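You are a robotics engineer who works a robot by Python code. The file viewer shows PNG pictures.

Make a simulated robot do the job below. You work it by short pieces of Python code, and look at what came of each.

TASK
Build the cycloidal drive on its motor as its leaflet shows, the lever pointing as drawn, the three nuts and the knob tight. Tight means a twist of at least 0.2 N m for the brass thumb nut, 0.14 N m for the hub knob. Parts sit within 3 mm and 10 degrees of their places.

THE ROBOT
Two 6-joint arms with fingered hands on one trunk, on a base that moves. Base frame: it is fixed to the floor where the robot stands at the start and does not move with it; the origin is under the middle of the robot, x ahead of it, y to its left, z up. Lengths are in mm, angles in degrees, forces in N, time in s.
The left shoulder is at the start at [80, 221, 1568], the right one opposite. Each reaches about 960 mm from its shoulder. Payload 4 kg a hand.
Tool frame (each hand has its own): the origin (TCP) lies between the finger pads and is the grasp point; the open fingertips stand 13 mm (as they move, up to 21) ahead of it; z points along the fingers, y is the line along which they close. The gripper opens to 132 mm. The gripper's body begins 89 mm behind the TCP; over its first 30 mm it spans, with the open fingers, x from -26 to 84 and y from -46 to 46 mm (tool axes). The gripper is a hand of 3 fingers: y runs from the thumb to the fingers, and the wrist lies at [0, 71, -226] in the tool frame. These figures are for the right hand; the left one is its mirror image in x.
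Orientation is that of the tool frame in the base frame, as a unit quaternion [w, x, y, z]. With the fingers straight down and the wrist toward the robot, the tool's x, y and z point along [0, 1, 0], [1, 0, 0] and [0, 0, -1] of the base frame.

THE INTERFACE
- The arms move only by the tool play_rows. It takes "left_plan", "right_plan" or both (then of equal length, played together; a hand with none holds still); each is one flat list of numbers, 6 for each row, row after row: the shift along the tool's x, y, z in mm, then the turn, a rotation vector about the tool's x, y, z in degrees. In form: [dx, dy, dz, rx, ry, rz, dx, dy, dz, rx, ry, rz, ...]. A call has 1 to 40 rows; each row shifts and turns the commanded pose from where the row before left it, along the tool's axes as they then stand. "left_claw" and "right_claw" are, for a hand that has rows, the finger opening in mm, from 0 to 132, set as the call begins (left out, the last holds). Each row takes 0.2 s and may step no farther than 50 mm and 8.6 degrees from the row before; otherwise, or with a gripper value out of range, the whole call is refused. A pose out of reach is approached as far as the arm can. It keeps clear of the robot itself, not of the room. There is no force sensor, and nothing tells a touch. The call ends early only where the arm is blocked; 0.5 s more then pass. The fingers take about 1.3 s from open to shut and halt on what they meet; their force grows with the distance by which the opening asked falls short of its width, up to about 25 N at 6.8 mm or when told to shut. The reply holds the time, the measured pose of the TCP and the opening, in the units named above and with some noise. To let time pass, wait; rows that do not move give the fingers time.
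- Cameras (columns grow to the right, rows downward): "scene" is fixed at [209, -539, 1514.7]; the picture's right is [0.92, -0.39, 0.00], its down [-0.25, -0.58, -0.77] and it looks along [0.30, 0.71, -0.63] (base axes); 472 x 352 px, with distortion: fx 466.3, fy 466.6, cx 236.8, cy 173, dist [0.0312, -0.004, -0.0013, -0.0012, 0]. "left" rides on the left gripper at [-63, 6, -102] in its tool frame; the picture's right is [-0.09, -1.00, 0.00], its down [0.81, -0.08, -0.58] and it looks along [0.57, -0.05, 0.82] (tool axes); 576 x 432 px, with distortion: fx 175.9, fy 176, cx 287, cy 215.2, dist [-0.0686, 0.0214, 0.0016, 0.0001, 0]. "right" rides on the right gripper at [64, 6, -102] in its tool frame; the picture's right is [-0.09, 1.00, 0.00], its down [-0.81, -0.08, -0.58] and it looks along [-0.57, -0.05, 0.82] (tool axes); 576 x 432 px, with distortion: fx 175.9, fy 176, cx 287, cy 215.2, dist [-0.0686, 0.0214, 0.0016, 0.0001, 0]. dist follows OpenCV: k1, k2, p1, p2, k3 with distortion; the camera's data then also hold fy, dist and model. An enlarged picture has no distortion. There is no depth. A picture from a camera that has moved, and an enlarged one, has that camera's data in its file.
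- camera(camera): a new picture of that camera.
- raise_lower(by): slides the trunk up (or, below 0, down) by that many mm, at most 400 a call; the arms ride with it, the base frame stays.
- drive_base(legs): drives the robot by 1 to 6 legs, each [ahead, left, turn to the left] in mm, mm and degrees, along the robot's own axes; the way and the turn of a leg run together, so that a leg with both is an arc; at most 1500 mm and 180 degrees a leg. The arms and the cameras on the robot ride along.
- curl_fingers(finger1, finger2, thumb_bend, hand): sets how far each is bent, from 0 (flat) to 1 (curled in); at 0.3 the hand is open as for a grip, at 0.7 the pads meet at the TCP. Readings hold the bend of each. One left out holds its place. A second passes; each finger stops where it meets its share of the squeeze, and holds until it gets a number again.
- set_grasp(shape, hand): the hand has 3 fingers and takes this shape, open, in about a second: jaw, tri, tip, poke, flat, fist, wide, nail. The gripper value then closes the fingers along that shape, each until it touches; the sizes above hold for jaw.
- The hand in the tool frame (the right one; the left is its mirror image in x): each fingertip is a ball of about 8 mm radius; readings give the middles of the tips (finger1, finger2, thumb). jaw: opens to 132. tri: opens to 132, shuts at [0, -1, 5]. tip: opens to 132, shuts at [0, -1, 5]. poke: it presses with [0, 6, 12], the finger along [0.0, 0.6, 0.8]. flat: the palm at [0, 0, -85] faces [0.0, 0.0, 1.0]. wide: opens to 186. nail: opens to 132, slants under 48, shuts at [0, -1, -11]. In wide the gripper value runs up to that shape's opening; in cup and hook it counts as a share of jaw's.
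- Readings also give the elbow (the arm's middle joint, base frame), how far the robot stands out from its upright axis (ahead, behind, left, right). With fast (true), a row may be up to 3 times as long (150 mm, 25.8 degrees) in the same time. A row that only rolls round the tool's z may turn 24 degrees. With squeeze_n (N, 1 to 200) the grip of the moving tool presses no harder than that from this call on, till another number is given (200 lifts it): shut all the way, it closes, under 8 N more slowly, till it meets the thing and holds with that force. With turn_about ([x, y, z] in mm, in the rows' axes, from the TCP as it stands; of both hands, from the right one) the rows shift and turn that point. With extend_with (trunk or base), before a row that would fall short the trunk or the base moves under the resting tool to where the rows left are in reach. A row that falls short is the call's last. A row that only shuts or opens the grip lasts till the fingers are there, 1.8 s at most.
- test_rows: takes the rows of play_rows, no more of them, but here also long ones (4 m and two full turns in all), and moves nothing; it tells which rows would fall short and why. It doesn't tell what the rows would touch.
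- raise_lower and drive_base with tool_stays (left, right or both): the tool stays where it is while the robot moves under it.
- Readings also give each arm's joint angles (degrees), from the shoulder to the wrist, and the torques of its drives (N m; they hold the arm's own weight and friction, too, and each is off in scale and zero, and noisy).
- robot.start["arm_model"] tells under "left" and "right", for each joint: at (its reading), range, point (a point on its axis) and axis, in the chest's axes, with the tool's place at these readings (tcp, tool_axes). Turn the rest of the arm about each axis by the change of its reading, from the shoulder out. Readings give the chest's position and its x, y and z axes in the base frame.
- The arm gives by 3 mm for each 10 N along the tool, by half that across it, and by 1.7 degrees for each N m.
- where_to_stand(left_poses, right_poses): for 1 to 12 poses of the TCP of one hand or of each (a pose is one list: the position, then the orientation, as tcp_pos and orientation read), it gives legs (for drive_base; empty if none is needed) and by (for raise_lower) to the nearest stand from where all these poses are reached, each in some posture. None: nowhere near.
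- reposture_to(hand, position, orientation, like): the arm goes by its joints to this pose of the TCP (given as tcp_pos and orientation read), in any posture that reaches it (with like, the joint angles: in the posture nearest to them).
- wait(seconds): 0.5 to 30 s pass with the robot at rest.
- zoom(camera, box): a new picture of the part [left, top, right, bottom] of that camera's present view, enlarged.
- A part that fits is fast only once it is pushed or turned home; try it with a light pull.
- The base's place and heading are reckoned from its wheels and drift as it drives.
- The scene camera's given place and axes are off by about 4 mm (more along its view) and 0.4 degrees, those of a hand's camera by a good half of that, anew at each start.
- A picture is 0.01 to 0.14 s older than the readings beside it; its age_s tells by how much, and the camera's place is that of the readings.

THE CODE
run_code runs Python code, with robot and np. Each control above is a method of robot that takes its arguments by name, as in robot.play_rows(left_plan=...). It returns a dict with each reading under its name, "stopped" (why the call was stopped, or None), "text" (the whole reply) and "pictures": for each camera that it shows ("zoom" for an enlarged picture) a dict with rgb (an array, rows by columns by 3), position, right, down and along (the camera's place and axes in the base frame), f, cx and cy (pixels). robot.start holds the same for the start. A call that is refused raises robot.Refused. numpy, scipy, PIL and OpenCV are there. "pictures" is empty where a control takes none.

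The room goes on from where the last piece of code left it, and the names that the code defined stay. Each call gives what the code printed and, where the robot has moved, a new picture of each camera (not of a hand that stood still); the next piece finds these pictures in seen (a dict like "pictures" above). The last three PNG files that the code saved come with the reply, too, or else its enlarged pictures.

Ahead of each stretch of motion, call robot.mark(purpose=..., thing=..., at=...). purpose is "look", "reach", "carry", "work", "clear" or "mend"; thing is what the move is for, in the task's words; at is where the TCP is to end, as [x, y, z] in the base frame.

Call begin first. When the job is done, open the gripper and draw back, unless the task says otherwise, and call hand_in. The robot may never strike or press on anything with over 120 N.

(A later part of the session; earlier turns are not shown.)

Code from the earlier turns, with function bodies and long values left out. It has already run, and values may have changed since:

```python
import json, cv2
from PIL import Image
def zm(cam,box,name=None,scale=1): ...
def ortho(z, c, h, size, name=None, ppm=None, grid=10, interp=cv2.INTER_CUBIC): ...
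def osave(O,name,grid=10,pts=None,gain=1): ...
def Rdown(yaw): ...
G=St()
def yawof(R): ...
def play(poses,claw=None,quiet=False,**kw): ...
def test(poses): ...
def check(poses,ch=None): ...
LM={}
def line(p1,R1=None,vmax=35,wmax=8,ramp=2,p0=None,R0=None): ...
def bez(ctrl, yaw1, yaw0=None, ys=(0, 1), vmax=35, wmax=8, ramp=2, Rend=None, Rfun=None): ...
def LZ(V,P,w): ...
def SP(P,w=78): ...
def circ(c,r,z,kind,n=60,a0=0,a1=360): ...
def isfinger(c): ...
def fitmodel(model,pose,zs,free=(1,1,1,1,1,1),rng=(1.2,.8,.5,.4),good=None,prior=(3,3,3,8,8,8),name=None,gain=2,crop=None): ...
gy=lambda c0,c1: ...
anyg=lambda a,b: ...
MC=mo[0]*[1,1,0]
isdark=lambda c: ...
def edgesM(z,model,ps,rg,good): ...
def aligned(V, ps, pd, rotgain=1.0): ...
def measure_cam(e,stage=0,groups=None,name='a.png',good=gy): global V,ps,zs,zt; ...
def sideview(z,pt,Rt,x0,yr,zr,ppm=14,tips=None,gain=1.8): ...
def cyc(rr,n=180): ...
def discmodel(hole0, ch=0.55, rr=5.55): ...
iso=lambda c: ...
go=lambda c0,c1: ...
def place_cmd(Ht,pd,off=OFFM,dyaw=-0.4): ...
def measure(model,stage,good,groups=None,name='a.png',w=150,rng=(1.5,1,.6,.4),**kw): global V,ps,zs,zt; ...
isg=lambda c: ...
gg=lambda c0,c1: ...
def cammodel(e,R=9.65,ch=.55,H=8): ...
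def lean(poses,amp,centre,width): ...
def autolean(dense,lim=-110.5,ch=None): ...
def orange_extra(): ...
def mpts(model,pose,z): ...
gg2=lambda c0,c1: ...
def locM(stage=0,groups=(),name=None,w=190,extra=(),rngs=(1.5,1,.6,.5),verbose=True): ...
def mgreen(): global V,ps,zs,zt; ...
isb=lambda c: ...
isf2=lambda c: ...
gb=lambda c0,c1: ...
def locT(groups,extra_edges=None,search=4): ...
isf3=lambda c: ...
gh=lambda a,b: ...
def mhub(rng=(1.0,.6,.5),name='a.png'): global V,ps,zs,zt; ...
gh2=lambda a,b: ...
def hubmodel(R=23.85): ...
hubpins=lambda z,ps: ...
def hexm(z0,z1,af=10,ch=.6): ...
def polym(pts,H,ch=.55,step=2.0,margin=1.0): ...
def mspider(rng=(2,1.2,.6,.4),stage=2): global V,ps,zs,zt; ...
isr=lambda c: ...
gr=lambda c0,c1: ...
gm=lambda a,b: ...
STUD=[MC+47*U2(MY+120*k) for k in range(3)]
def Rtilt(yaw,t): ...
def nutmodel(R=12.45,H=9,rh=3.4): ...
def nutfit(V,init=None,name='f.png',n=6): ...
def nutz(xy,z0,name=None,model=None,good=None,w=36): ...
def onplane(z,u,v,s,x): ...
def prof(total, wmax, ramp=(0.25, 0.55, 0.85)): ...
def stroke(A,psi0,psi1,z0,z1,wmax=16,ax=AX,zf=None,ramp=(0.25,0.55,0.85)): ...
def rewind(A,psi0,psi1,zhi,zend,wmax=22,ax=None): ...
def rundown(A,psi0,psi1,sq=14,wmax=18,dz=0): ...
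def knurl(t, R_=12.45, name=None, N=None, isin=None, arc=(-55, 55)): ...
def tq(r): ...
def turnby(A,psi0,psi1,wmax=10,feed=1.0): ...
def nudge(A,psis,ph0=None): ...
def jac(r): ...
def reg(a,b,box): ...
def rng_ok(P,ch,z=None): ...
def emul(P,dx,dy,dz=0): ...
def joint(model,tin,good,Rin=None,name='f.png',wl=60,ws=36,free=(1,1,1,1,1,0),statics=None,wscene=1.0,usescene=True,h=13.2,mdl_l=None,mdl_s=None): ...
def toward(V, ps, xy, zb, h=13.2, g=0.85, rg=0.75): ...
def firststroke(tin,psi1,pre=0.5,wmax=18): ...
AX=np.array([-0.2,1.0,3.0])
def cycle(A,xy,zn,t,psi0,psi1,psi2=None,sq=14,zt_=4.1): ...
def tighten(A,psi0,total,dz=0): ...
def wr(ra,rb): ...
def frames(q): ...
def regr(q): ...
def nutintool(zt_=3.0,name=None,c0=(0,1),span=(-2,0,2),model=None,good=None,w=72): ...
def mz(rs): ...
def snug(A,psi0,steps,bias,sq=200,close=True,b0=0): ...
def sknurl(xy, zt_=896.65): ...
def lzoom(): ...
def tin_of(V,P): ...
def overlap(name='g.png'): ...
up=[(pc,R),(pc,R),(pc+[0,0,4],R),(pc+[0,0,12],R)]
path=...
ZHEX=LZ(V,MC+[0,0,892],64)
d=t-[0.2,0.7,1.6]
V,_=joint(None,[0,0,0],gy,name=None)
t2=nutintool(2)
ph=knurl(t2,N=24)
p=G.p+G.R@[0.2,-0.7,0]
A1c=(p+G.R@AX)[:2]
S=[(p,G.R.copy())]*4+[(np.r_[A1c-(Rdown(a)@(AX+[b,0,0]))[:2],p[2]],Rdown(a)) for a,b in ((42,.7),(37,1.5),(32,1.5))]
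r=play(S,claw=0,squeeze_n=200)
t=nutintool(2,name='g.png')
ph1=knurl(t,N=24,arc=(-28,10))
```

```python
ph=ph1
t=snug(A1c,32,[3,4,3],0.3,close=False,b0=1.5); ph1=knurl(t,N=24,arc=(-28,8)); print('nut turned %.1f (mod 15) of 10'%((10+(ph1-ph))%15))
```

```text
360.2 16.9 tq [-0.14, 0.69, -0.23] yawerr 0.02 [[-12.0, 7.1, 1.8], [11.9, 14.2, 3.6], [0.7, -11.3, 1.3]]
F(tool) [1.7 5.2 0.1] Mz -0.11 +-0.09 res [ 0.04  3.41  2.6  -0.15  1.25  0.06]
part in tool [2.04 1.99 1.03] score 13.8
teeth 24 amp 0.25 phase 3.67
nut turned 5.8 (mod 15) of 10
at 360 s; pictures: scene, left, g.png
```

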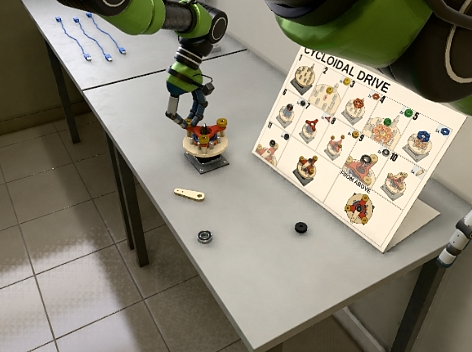

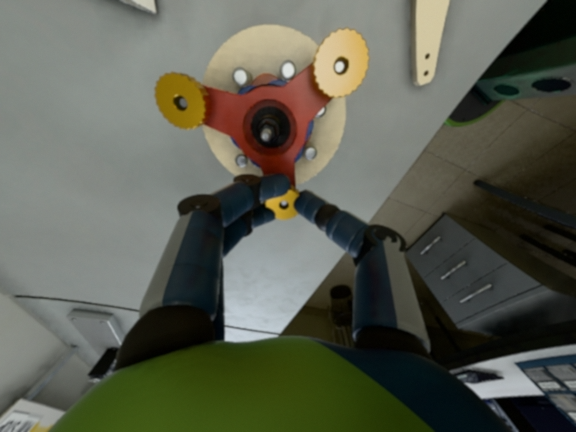

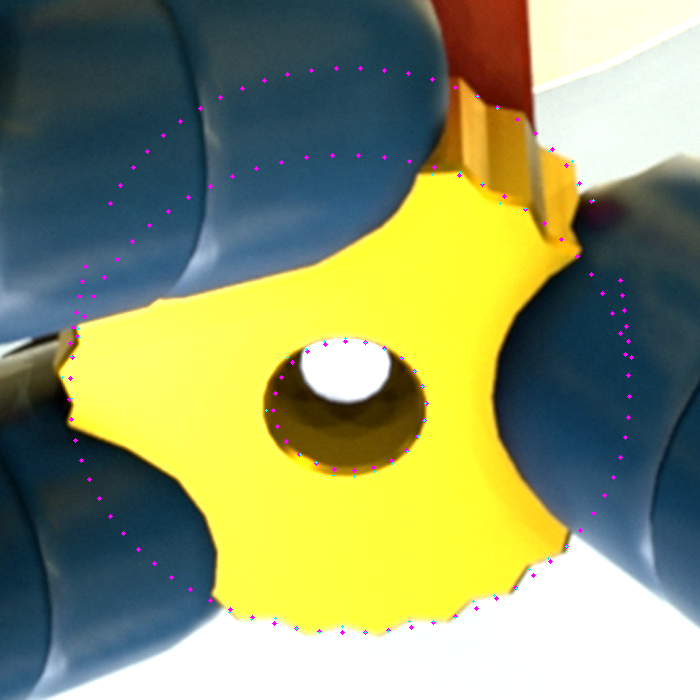

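```python
ph=ph1
t=snug(A1c,22,[3,4,4],-1.0,close=False,b0=0.3); ph1=knurl(t,N=24,arc=(-28,12)); print('nut turned %.1f (mod 15) of 11'%((11+(ph1-ph))%15))
zs=SP(STUD[1]+[0,0,890],36); Image.fromarray(zs['rgb']).resize((944,702),Image.BICUBIC).save('zs.png')
```

```text
361.2 16.9 tq [-0.62, 1.14, -0.09] yawerr 0.28 [[-12.2, 9.1, 3.3], [11.9, 14.2, 3.6], [0.7, -11.3, 1.3]]
F(tool) [4.6 5.2 1.9] Mz -0.25 +-0.09 res [ 0.79  3.74  1.97 -0.57  1.67  0.2 ]
part in tool [1.68 1.86 0.67] score 14.8
teeth 24 amp 0.23 phase -7.02
nut turned 0.3 (mod 15) of 11
at 361 s; pictures: scene, left, g.png, zs.png
```

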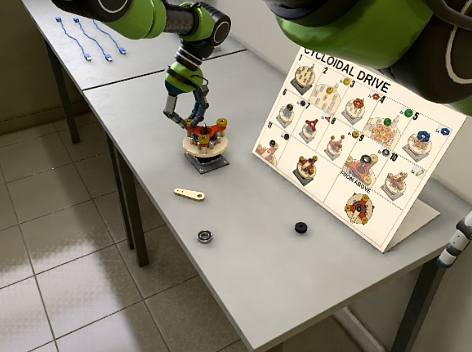

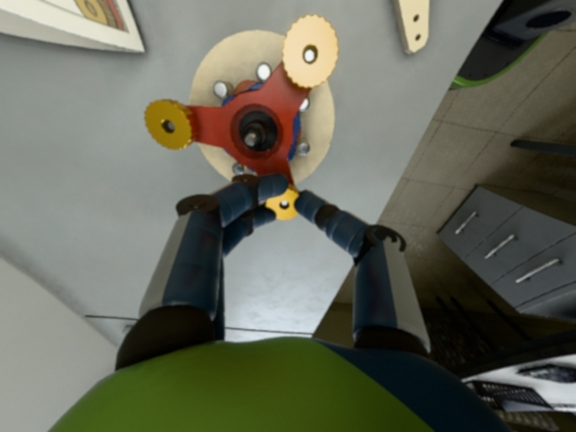

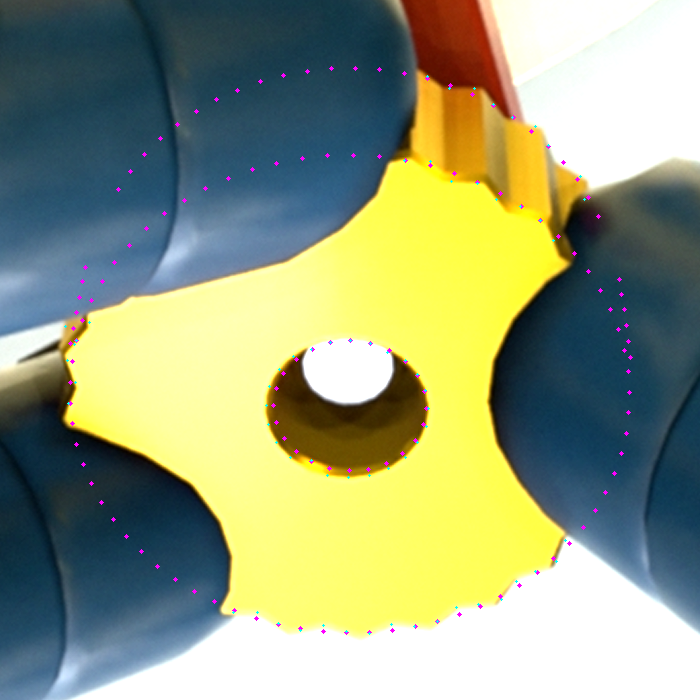

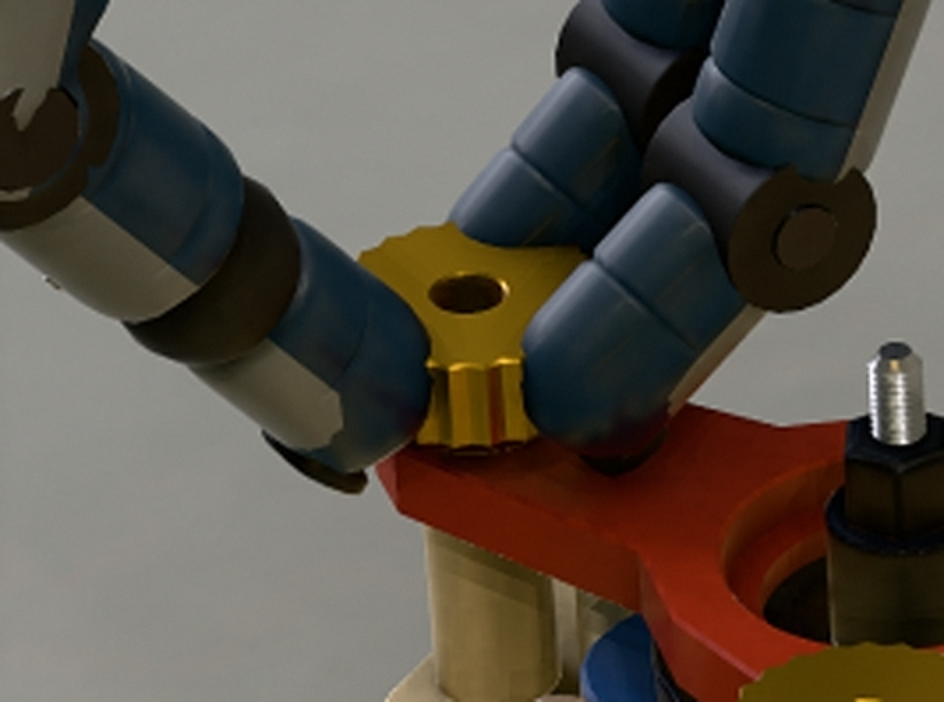

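```python
robot.mark(purpose='reach',thing='brass thumb nut',at=[481.5,308,899])
R=G.R.copy(); pc=np.r_[A1c-(R@(AX+[0.3,0,0]))[:2],G.p[2]]
OFFM=np.array([2.2,1.0,0.7])
tgt=STUD[2]+[0,0,907.5]-np.r_[(Rdown(165)@[0,0.8,0])[:2],0]-OFFM
up=[(pc,R),(pc,R),(pc+[0,0,4],R),(pc+[0,0,12],R)]
sv=G.p.copy(); G.p=up[-1][0]
path=bez([[pc[0],pc[1],943],[tgt[0],tgt[1]+20,933],[tgt[0],tgt[1],935],tgt],165,yaw0=11,ys=(0.05,0.95),vmax=18,wmax=8.5,ramp=2); G.p=sv
print(np.array([np.r_[p,yawof(R)] for p,R in path]).round(0)[::2]); assert check(up+path)
r=play(up+path,claw=32); mz([r])
V,_=joint(None,[0,0,0],gy); t=tin_of(V,STUD[2]+[0,0,896.68]); print(t)
```

```text
[[466. 384. 916.  11.]
 [469. 373. 928.  24.]
 [471. 362. 932.  41.]
 [473. 353. 933.  58.]
 [474. 345. 933.  75.]
 [476. 337. 933.  92.]
 [477. 329. 932. 109.]
 [478. 322. 930. 126.]
 [479. 316. 927. 143.]
 [480. 310. 920. 160.]
 [480. 307. 907. 165.]]
25 rows; q min [  35.    3.    0.   32.  -16. -116.  -24.] max [ 40.  34.   0.  81.  40. -60. 118.] jump 9.0
Traceback (most recent call last):
  File "code204", line 8, in <module>
    print(np.array([np.r_[p,yawof(R)] for p,R in path]).round(0)[::2]); assert check(up+path)
                                                                               ~~~~~^^^^^^^^^
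AssertionError
at 361 s; pictures: none, as the robot has not moved
```

```python
sv=G.p.copy(); G.p=up[-1][0]
path=bez([[pc[0]+3,pc[1]+8,940],[pc[0]+6,pc[1]+2,930],[tgt[0],tgt[1],942],tgt],165,yaw0=11,ys=(0.03,0.9),vmax=18,wmax=8.5,ramp=2); G.p=sv
print(np.array([np.r_[p,yawof(R)] for p,R in path]).round(0)[::2]); assert check(up+path); test(up+path)
r=play(up+path,claw=32); mz([r])
V,_=joint(None,[0,0,0],gy); t=tin_of(V,STUD[2]+[0,0,896.68]); print(t)
```

```text
[[466. 386. 915.  11.]
 [468. 386. 926.  25.]
 [469. 383. 929.  41.]
 [470. 379. 931.  58.]
 [472. 373. 932.  74.]
 [473. 366. 933.  90.]
 [474. 358. 933. 107.]
 [475. 349. 932. 123.]
 [476. 339. 931. 140.]
 [478. 325. 927. 156.]
 [480. 308. 912. 165.]]
26 rows; q min [  35.    3.    0.   32.  -16. -114.  -24.] max [ 43.  34.   0.  81.  40. -60. 118.] jump 9.0
26 rows; every row is in reach
left fingertips at the last pose, as now bent (base frame): [[476.0, 321.0, 904.0], [464.0, 299.0, 903.0], [493.0, 304.0, 906.0]]
t 367.4 stop None | tcp [481.5 307.  908. ] yaw 164.31 | err [1.45 0.3  1.2 ] [-0.18 -0.14 -0.69] | w 33.2
   tips [[-11.9, 23.7, 4.8], [11.8, 22.8, 4.9], [0.0, -25.5, 3.4]] q [36.7, 3.3, 0.0, 80.1, 35.8, -61.3, 116.1] chest [16.8, -128.5, 1584.4]
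F(tool) [-0.2  0.  -0.4] Mz -0.05 +-0.09 res [ 0.18  0.4   0.    0.02  0.01 -0.05]
n [91, 89, 89, 66, 73] [] med 0.099 | tcp [481.89 308.43 906.93] tcp-cmd [1.85 1.74 0.13] rot [-0.12 -0.23 -0.73]
[ 0.61  0.31 10.24]
at 367 s; pictures: scene, left, f.png
```

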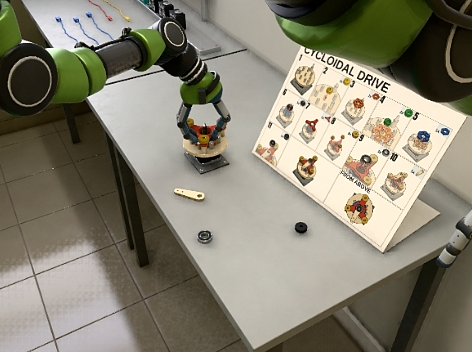

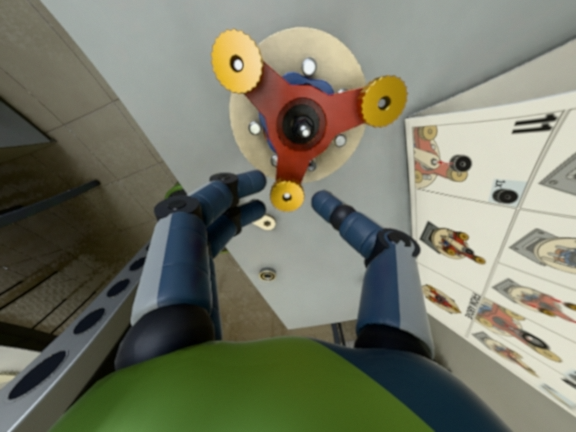

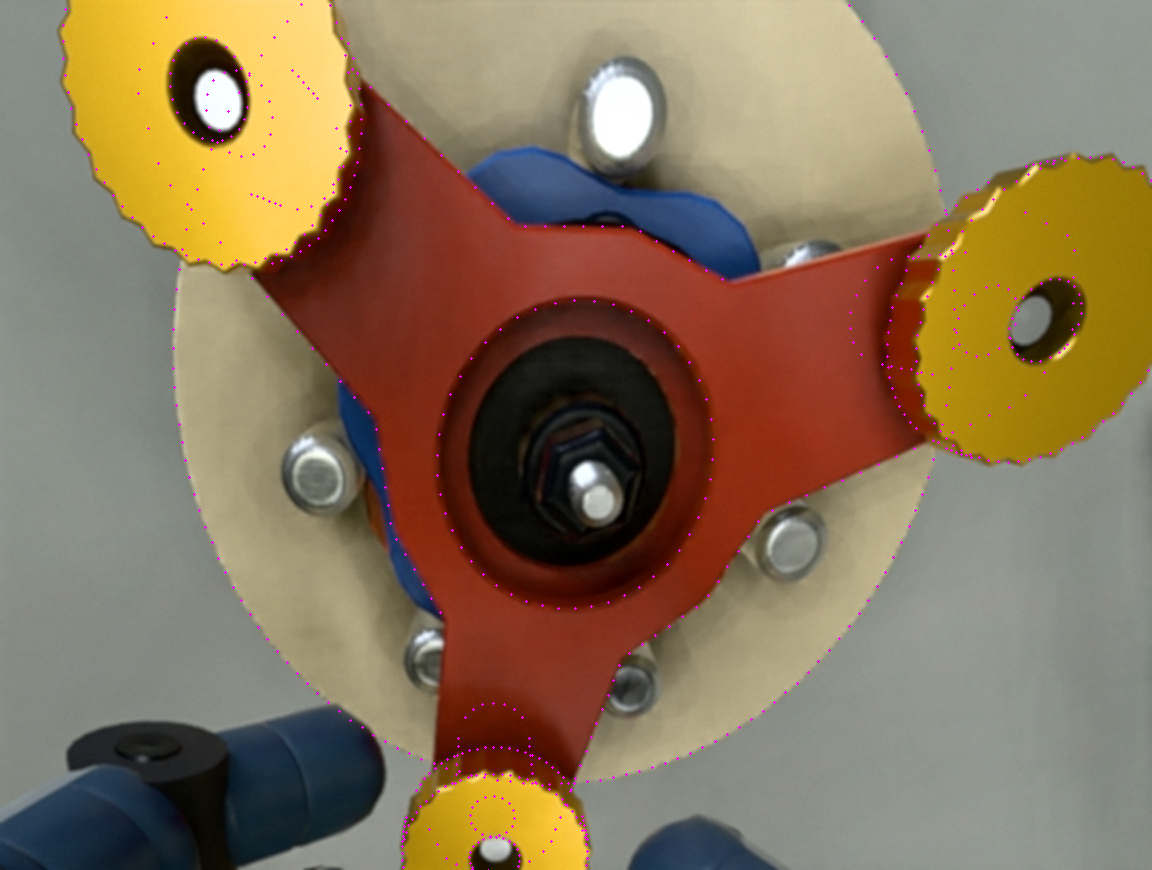

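```python
d=t-[0.2,0.7,1.6]
r=play(line(G.p+G.R@(d*[.8,.8,1]),vmax=4,ramp=1))
V,_=joint(None,[0,0,0],gy,name=None); t=tin_of(V,STUD[2]+[0,0,896.68]); print(t); t2=nutintool(2); ph=knurl(t2,N=24)
ZHEX2=LZ(V,MC+[0,0,892],64); VHEX2=V
if np.abs(t-[0.2,0.7,1.5]).max()<2.2 and t[2]>0.3:
    robot.mark(purpose='work',thing='brass thumb nut',at=[481.5,308,899])
    p=G.p+G.R@((t-[0.2,0.7,1.4])*.8); A2c=(p+G.R@AX)[:2]
    S=[(p,G.R.copy())]*4+[(np.r_[A2c-(Rdown(a)@(AX+[b,0,0]))[:2],p[2]],Rdown(a)) for a,b in ((162,.7),(157,1.5),(152,1.5))]
    r=play(S,claw=0,squeeze_n=200); print(tq(r),r['left_bend']); mz([r]); t=nutintool(2,name='g.png'); ph1=knurl(t,N=24,arc=(-28,10)); print('nut turned %.1f (mod 15) of 13'%((13+(ph1-ph))%15))
```

```text
t 368.4 stop None | tcp [481.1 306.2 898.1] yaw 164.31 | err [ 0.83 -0.09 -0.06] [-0.18 -0.14 -0.69] | w 33.2
   tips [[-11.9, 23.7, 4.8], [11.8, 22.8, 4.9], [0.0, -25.5, 3.4]] q [36.5, 3.6, 0.0, 78.3, 36.3, -60.0, 115.3] chest [16.8, -128.6, 1584.4]
n [78, 90, 84, 55, 66] [] med 0.095 | tcp [482.47 307.38 898.74] tcp-cmd [2.2  1.08 0.59] rot [-0.06 -0.23 -0.72]
[-0.24  1.11  2.06]
part in tool [-0.44  1.05  1.24] score 29.5
teeth 24 amp 0.26 phase 3.31
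t 371.1 stop None | tcp [482.  306.2 899. ] yaw 151.59 | err [ 1.38 -1.65  1.37] [ 0.    0.   -0.41] | w 18.1
   tips [[-11.9, 10.0, 2.4], [12.3, 12.4, 3.3], [-0.3, -13.2, 1.2]] q [37.7, 5.9, 0.0, 75.3, 39.5, -67.9, 102.8] chest [18.2, -132.9, 1583.7]
tq [-0.56, 0.61, -0.64] yawerr -0.41 [0.7, 0.68, 0.65]
F(tool) [-3.1  3.5  0. ] Mz -0.10 +-0.09 res [ 1.96  1.02  0.26 -0.97  0.39 -0.35]
part in tool [1.39 0.83 1.93] score 16.5
teeth 24 amp 0.31 phase 6.60
nut turned 1.3 (mod 15) of 13
at 371 s; pictures: scene, left, g.png
```

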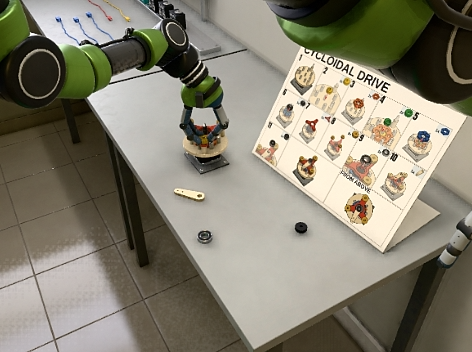

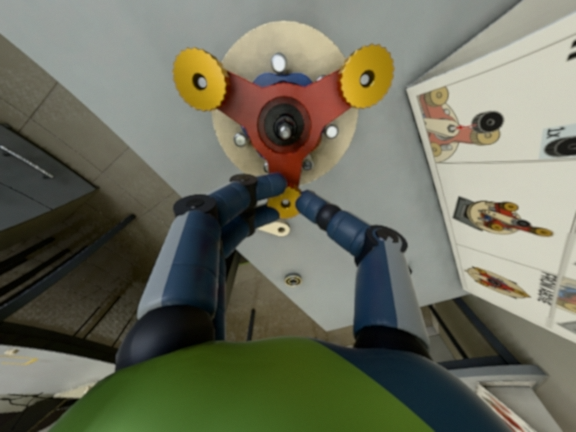

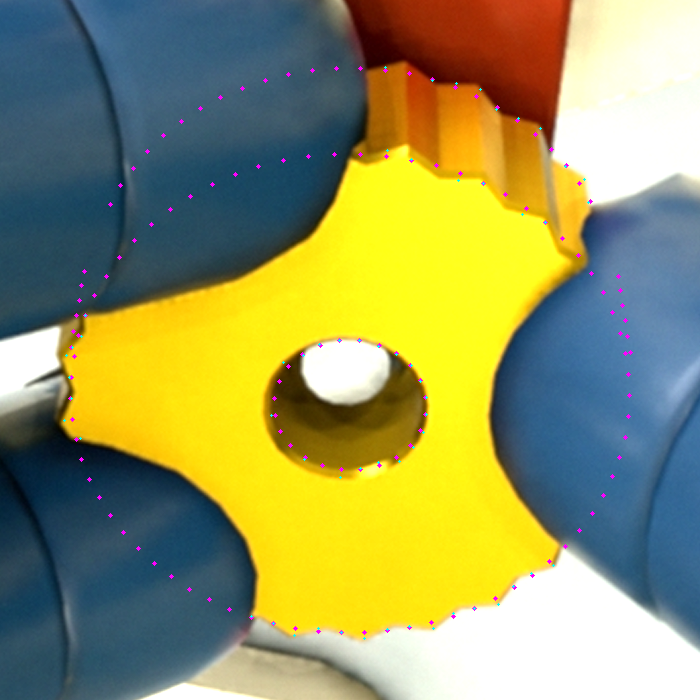

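```python
ph=ph1
t=snug(A2c,152,[3,5,4],-0.5,close=False,b0=1.5); ph1=knurl(t,N=24,arc=(-28,10)); print('nut turned %.1f (mod 15) of 12'%((12+(ph1-ph))%15))
```

```text
372.2 16.2 tq [-0.37, -1.07, 0.01] yawerr -0.46 [[-11.9, 5.3, 2.3], [11.7, 14.2, 4.7], [0.5, -11.9, 1.4]]
F(tool) [ 4.7  4.8 -1.3] Mz -0.16 +-0.09 res [ 1.21 -3.39 -1.22 -0.8  -1.18  0.3 ]
part in tool [1.76 1.94 0.52] score 11.7
teeth 24 amp 0.05 phase -5.79
nut turned 14.6 (mod 15) of 12
at 372 s; pictures: scene, left, g.png
```

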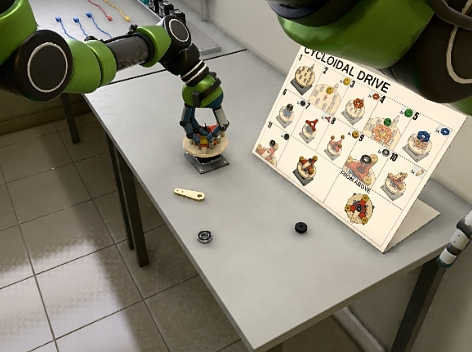

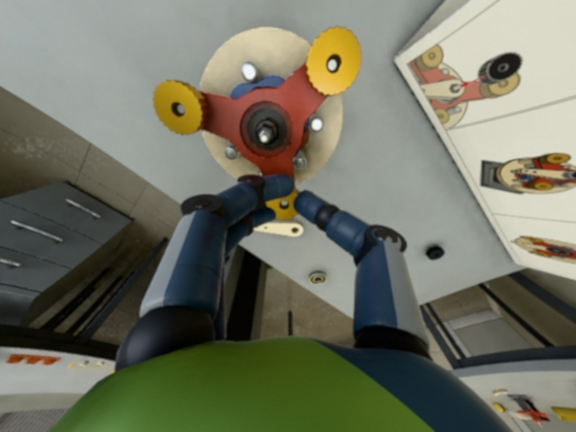

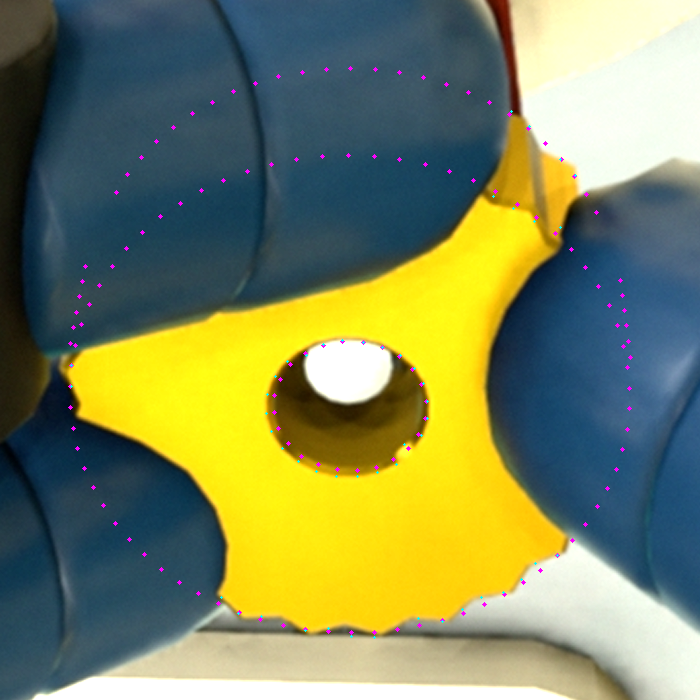

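```python
z1=zm('scene',[338,140,428,208]); z2=zm('scene',[250,120,340,188]); z3=zm('scene',[325,175,392,225])
Image.fromarray(np.hstack([cv2.resize(z['rgb'],(944,704),interpolation=cv2.INTER_CUBIC) for z in (z1,z2)])).save('a.png')
zb=SP(np.array([405,99.5,802]),30)
Image.fromarray(np.hstack([cv2.resize(z['rgb'],(944,704),interpolation=cv2.INTER_CUBIC) for z in (z3,zb)])).save('b.png')
print(LM['bear'],LM['lv1'],LM['lv2'],LM['knob'])
```

```text
(array([404.6,  99.4, 803. ]), 10.0) (array([404.79, 248.07, 805.23]), 2.1) (array([395.91, 256.15, 805.23]), 2.1) (array([598.95,  42.17, 810.2 ]), 3.1)
at 372 s; pictures: a.png, b.png
```

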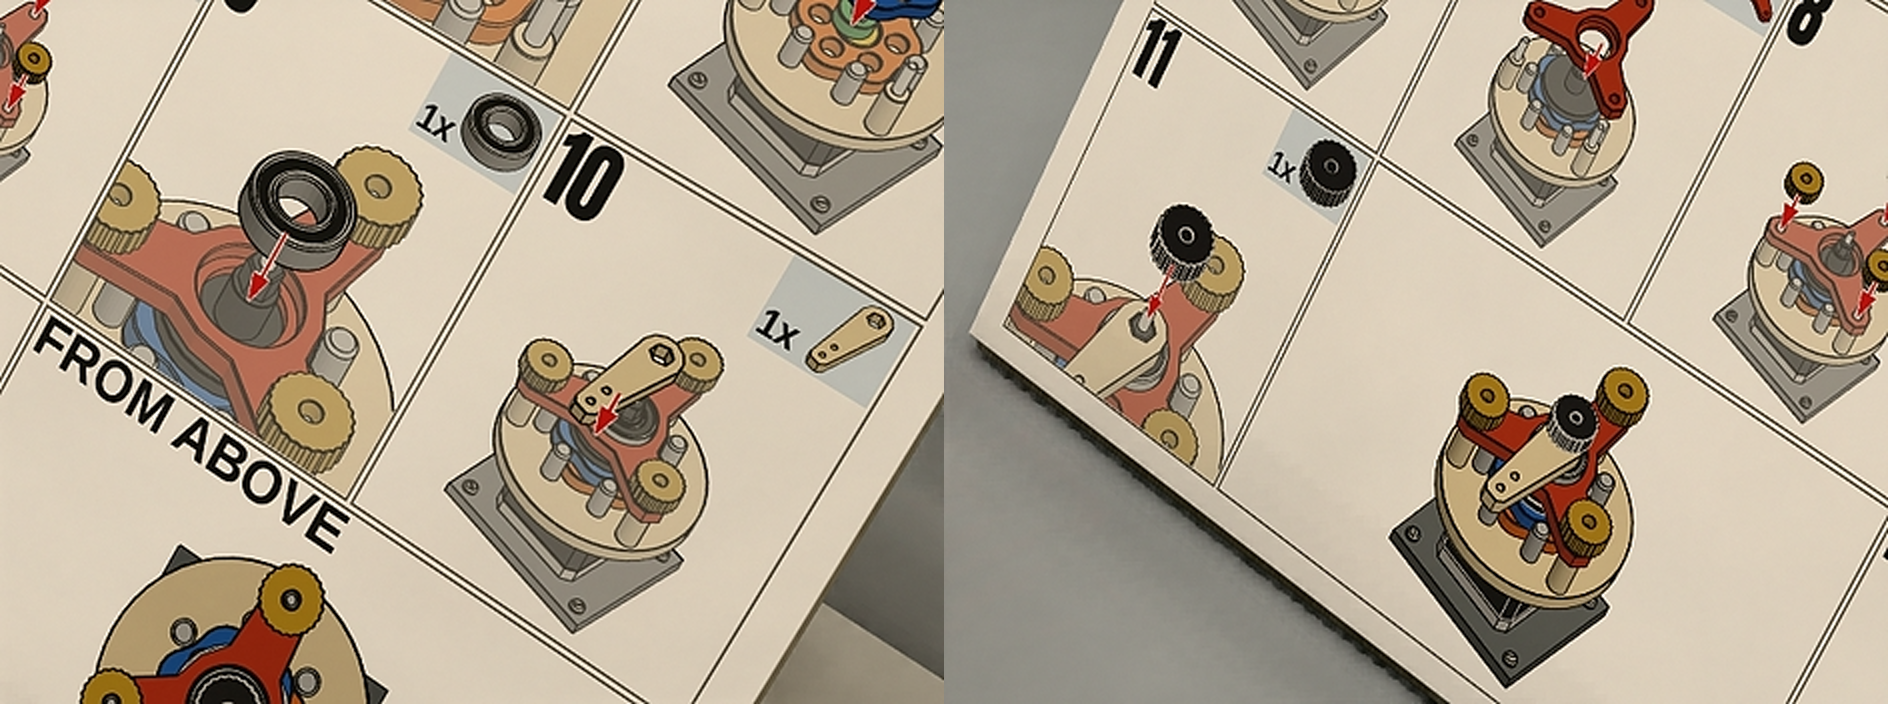

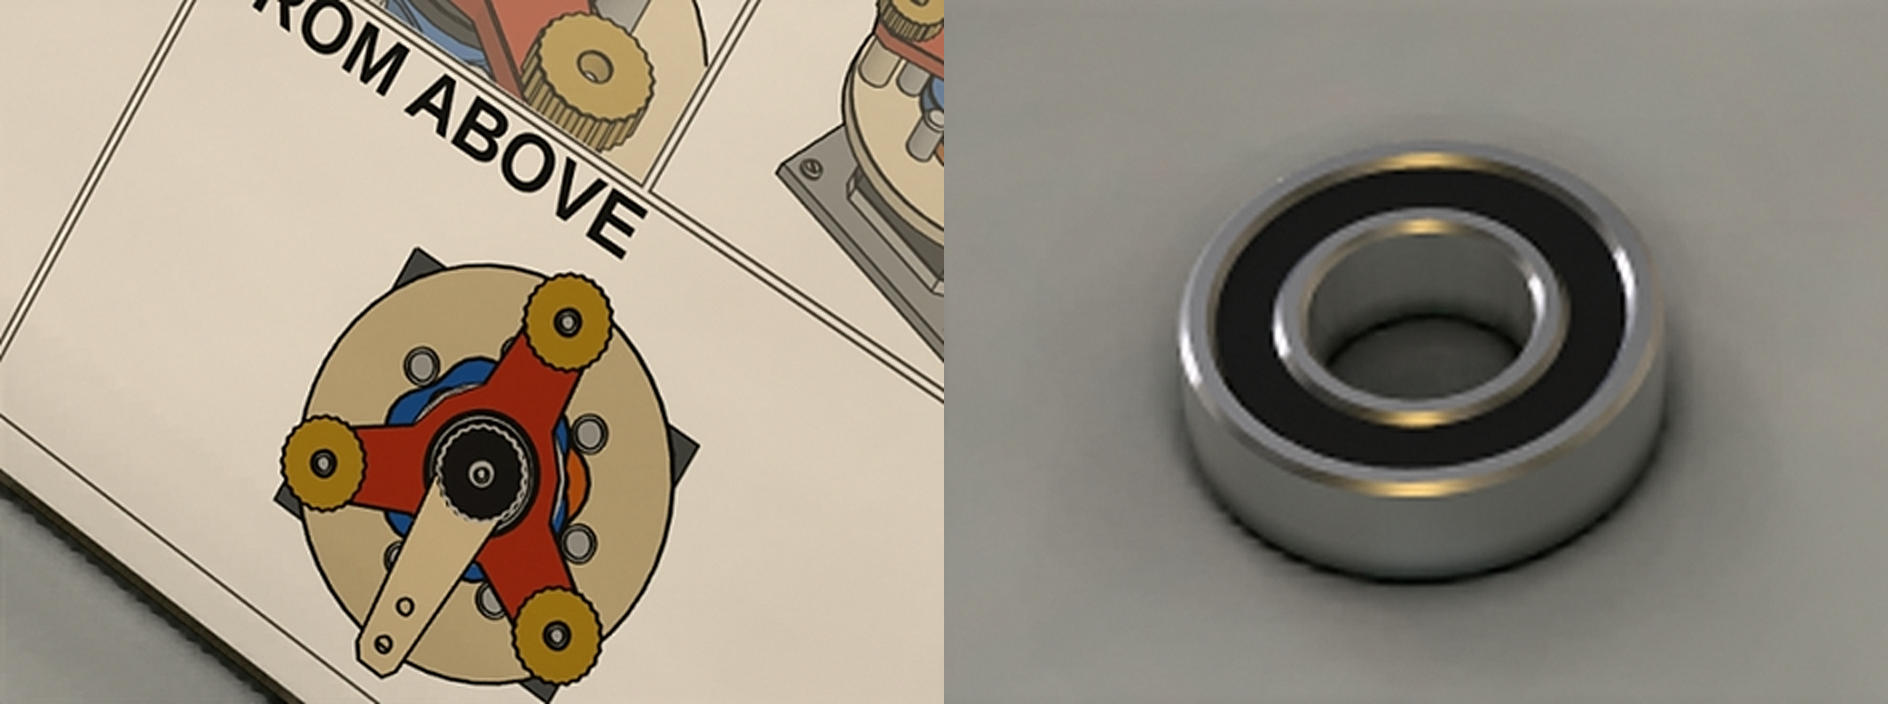

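```python
O=ortho(zb,(404.6,99.4),806.2,44,ppm=22); osave(O,'a.png',grid=5)
```

```text
at 372 s; pictures: a.png
```

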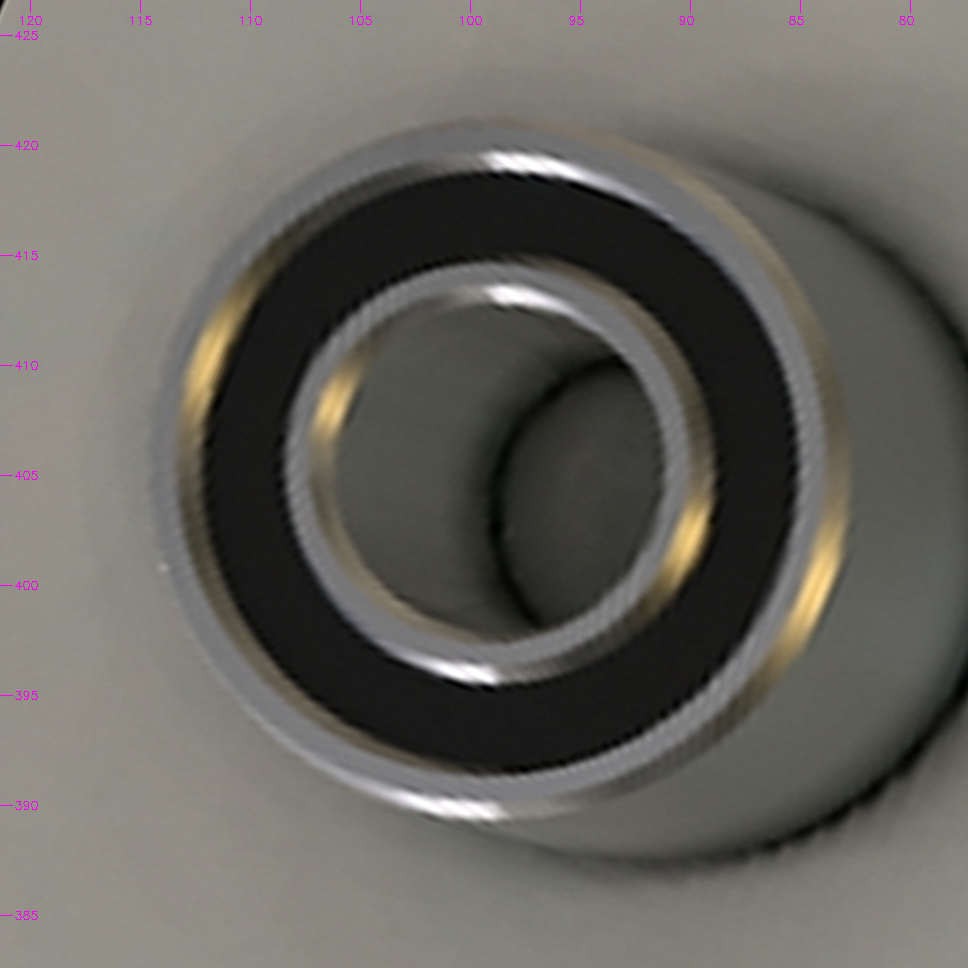

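```python
BM=[circ((0,0),13.6,-0.35,'all',72),circ((0,0),9.75,-0.35,'all',56)]
def gb(c0,c1):
    a=c0.sum(-1);b=c1.sum(-1); return (np.minimum(a,b)<0.62*np.maximum(a,b))&~(isfinger(c0)|isfinger(c1))
pb=fitmodel(BM,(np.array([405.2,98.8,806.2]),np.eye(3)),[zb],free=(1,1,0,0,0,0),good=gb,name='f.png'); print(pb[0])
robot.mark(purpose='reach',thing='bearing',at=[405,99,817.5])
R=G.R.copy(); pc=G.p.copy()
tgt=pb[0]+[0,0,27]-np.r_[(Rdown(165)@[-0.5,-0.5,0])[:2],0]-[1.2,0.3,0.5]
up=[(pc,R),(pc,R),(pc+[0,0,4],R),(pc+[0,0,12],R)]
sv=G.p.copy(); G.p=up[-1][0]
path=bez([[pc[0]-3,pc[1]-8,950],[420,140,925],[tgt[0],tgt[1],875],tgt],165,yaw0=140,vmax=34,wmax=8.5,ramp=2); G.p=sv
print(np.array([np.r_[p,yawof(R)] for p,R in path]).round(0)); assert check(up+path)
r=play(up+path,claw=40)
t=nutintool(27,name='g.png',c0=(0,0),span=(-4,-2,0,2,4),model=BM,good=gb,w=80)
for k in range(3): nutz(STUD[k],896.6)
```

```text
fit n [124] med res 0.030 dx [0.16 0.17 0.   0.   0.   0.  ]
[405.36  98.97 806.2 ]
[[477. 300. 919. 142.]
 [470. 281. 926. 144.]
 [459. 249. 928. 147.]
 [448. 218. 924. 149.]
 [436. 187. 916. 152.]
 [426. 158. 904. 154.]
 [416. 130. 887. 157.]
 [407. 108. 864. 160.]
 [404.  99. 844. 163.]
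 [404.  98. 833. 165.]]
14 rows; q min [  6. -17.   0.  72.  24. -77.  93.] max [ 38.   8.   0.  96.  41. -34. 143.] jump 8.0
t 376.4 stop None | tcp [401.9  98.3 834.5] yaw 164.31 | err [-1.65 -0.01  1.8 ] [ 0.    0.   -0.69] | w 39.6
   tips [[-12.2, 27.8, 5.6], [11.8, 28.0, 6.4], [-0.3, -29.3, 3.8]] q [6.4, -16.2, 0.0, 86.1, 25.4, -34.6, 141.3] chest [16.4, -129.0, 1583.6]
part in tool [-0.46 -2.96 26.79] score 29.8
fit n [117] med res 0.088 dx [-0.    0.   -0.01  0.    0.    0.  ]
nut top [546.2  357.4  896.55] score 33.0
fit n [128] med res 0.106 dx [ 0.03  0.   -0.01  0.    0.    0.  ]
nut top [471.12 388.62 896.58] score 33.8
fit n [120] med res 0.131 dx [-0.02  0.   -0.01  0.    0.    0.  ]
nut top [481.65 307.9  896.55] score 31.7
at 376 s; pictures: scene, left, f.png, g.png
```

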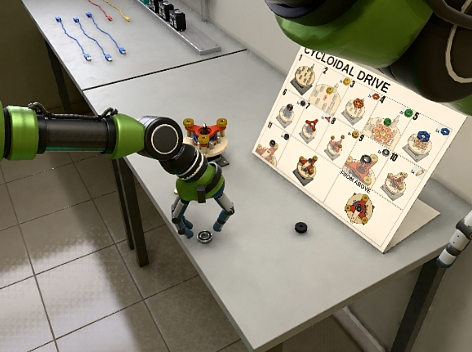

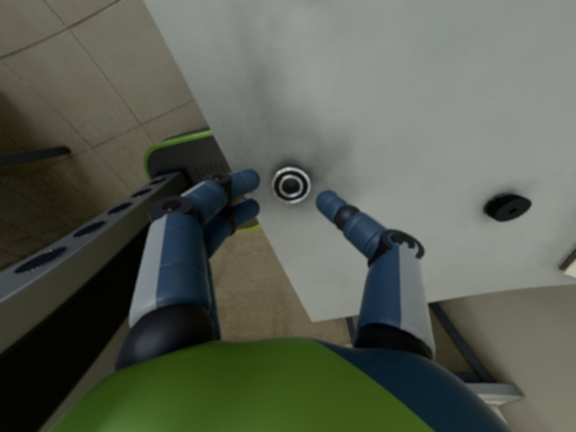

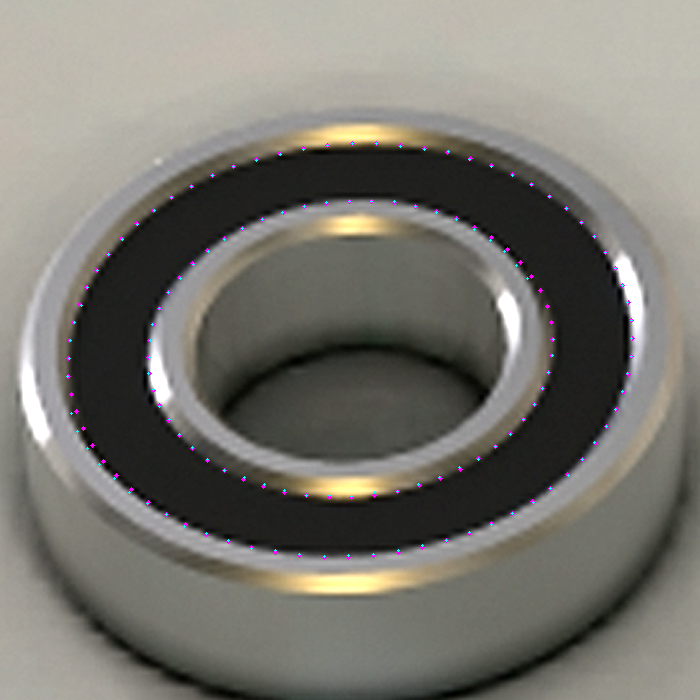

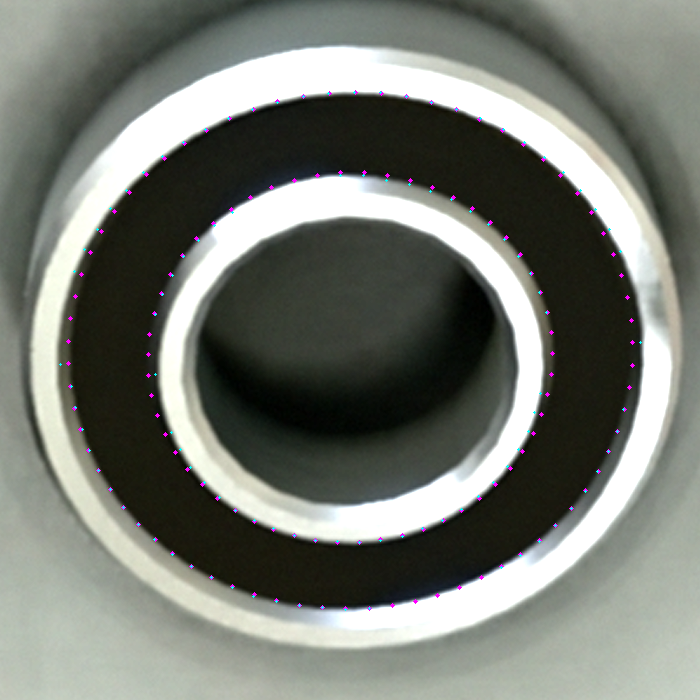

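```python
d=np.array([0.2,-2.2,15.9]); p=G.p.copy()
S=[(p+G.R@np.array([d[0]*a,d[1]*a,d[2]*b]),G.R.copy()) for a,b in [(.5,.12),(1,.4),(1,.7),(1,.9),(1,1)]]
r=play(S); t=nutintool(11.5,name='g.png',c0=(0,0),model=BM,good=gb,w=80)
zs=SP(pb[0]+[0,0,3],44); Image.fromarray(zs['rgb']).resize((944,702),Image.BICUBIC).save('zs.png')
```

```text
t 378.0 stop None | tcp [404.6  97.8 816.6] yaw 164.31 | err [-1.02  0.25 -0.2 ] [-0.07  0.09 -0.69] | w 39.6
   tips [[-12.2, 27.8, 5.6], [11.8, 28.0, 6.4], [-0.3, -29.3, 3.8]] q [6.1, -14.6, 0.0, 81.8, 27.0, -32.0, 139.5] chest [16.5, -129.0, 1583.6]
part in tool [-0.54 -0.14 10.36] score 29.8
at 378 s; pictures: scene, left, g.png, zs.png
```

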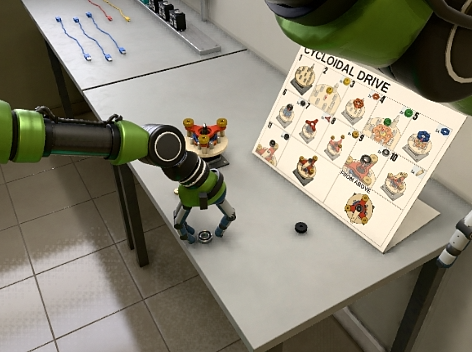

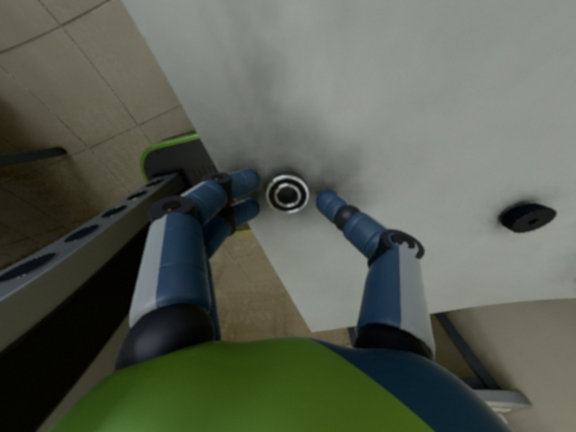

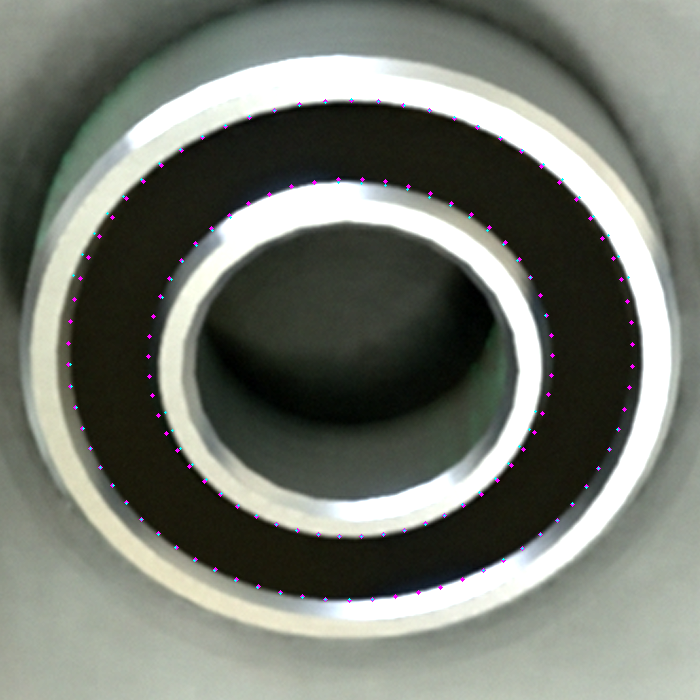

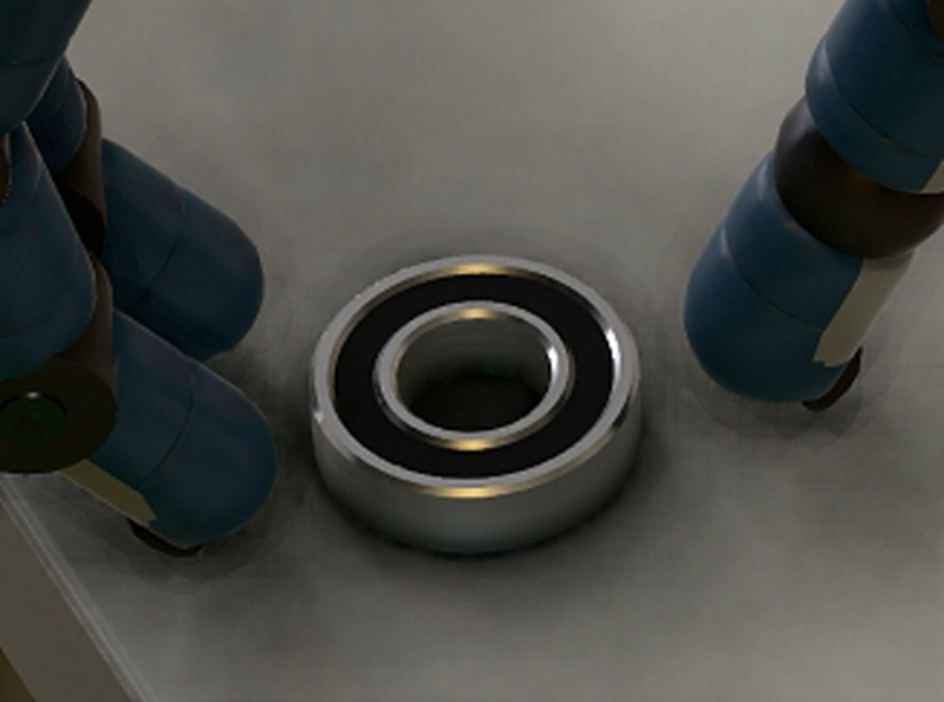

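```python
p=G.p.copy(); R=G.R.copy()
r=play([(p+[0,0,0.4],R)]*4+[(p+[0,0,h],R) for h in (1.2,2.8,5.3,9)],claw=0,squeeze_n=12)
t=nutintool(12.5,name='g.png',c0=(-0.5,-0.5),model=BM,good=gb,w=80)
zs=SP(pb[0]+[0,0,8],44); Image.fromarray(zs['rgb']).resize((944,702),Image.BICUBIC).save('zs.png')
```

```text
t 380.8 stop None | tcp [405.6  98.7 825.7] yaw 164.31 | err [-0.02  1.15 -0.1 ] [ 0.    0.   -0.69] | w 18.0
   tips [[-11.7, 14.4, 5.1], [11.4, 15.1, 5.2], [0.1, -15.4, 3.7]] q [6.4, -15.2, 0.0, 84.0, 26.2, -33.5, 140.4] chest [16.4, -129.0, 1583.6]
part in tool [-0.51 -1.49 12.96] score 19.2
at 381 s; pictures: scene, left, g.png, zs.png
```

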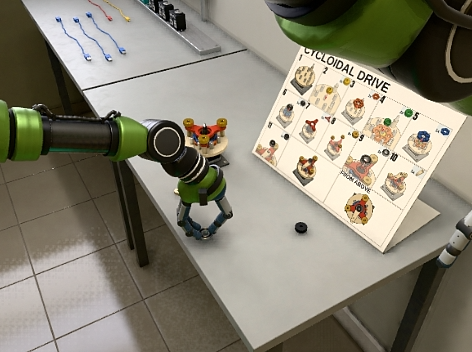

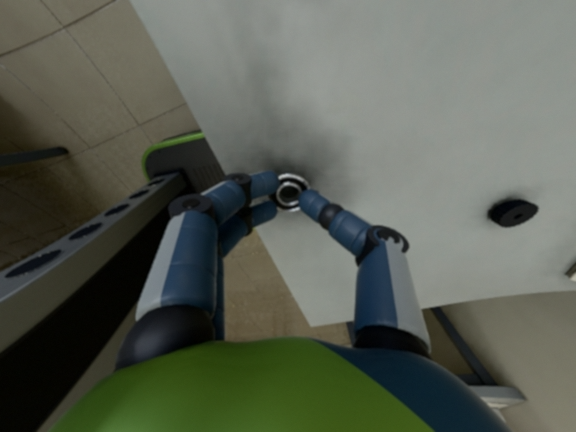

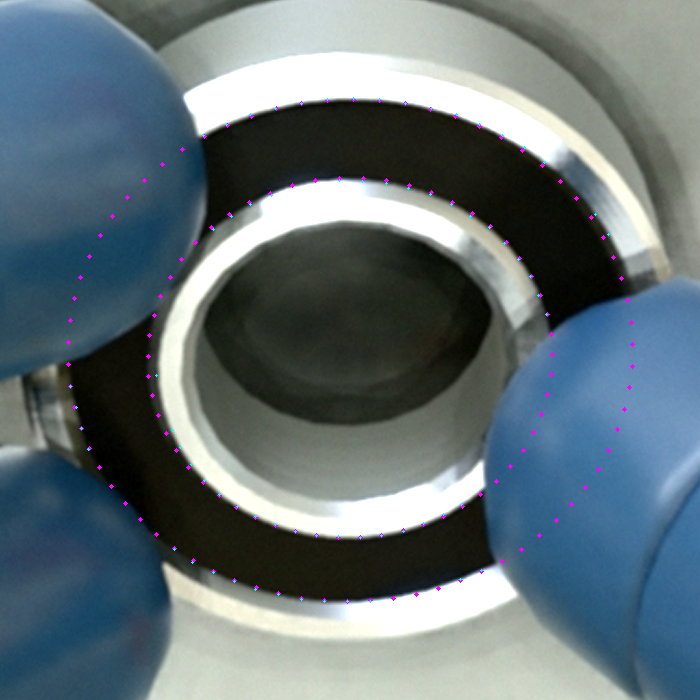

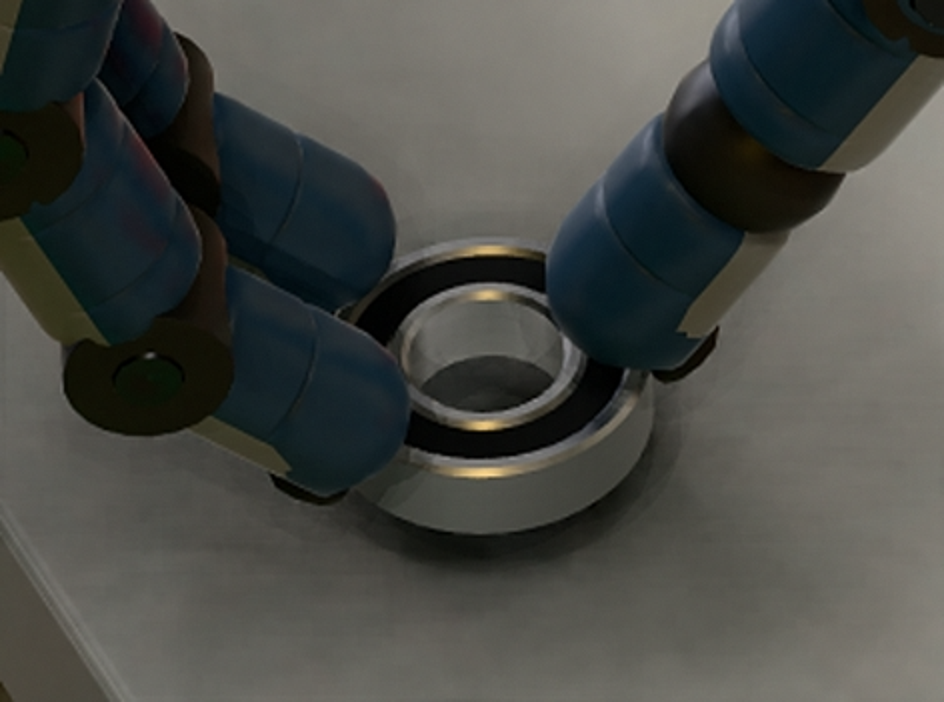

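```python
robot.mark(purpose='carry',thing='bearing',at=[499.5,351.3,901])
HUBC=MC[:2]+np.array([0.49,-0.3]); CB=MC[:2]+np.array([-0.24,-0.19]); BC=np.r_[(HUBC+CB)/2,0]
tb=np.array([-0.5,-1.4,13.0]); OFFM=np.array([2.4,1.0,0.3])
tgt=BC+[0,0,899.8+9]-Rdown(186)@tb-OFFM
p0=G.p.copy(); lift=[(p0+[0,0,h],G.R.copy()) for h in (5,15,32)]
sv=G.p.copy(); G.p=lift[-1][0]
path=bez([[p0[0]+3,p0[1]+8,945],[470,270,975],[tgt[0],tgt[1],985],[tgt[0],tgt[1],960],tgt],186,yaw0=165,vmax=32,ramp=3); G.p=sv
print(np.array([p for p,R in path]).round(1)); assert check(lift+path)
```

```text
[[406.1  98.8 865.4]
 [408.  103.9 879.8]
 [412.8 116.9 898.2]
 [421.1 139.4 917.5]
 [430.4 164.8 932.3]
 [440.2 191.6 944.1]
 [450.2 219.3 953.4]
 [460.3 247.6 960.6]
 [470.5 276.3 965.5]
 [480.7 305.3 967.1]
 [490.6 333.8 961.5]
 [495.3 347.6 944.5]
 [495.9 349.4 929.2]
 [495.9 349.4 921.5]]
17 rows; q min [  6. -18.   0.  78.  20. -62. 137.] max [ 37.   7.   0. 102.  26. -34. 148.] jump 5.0
at 381 s; pictures: none, as the robot has not moved
```

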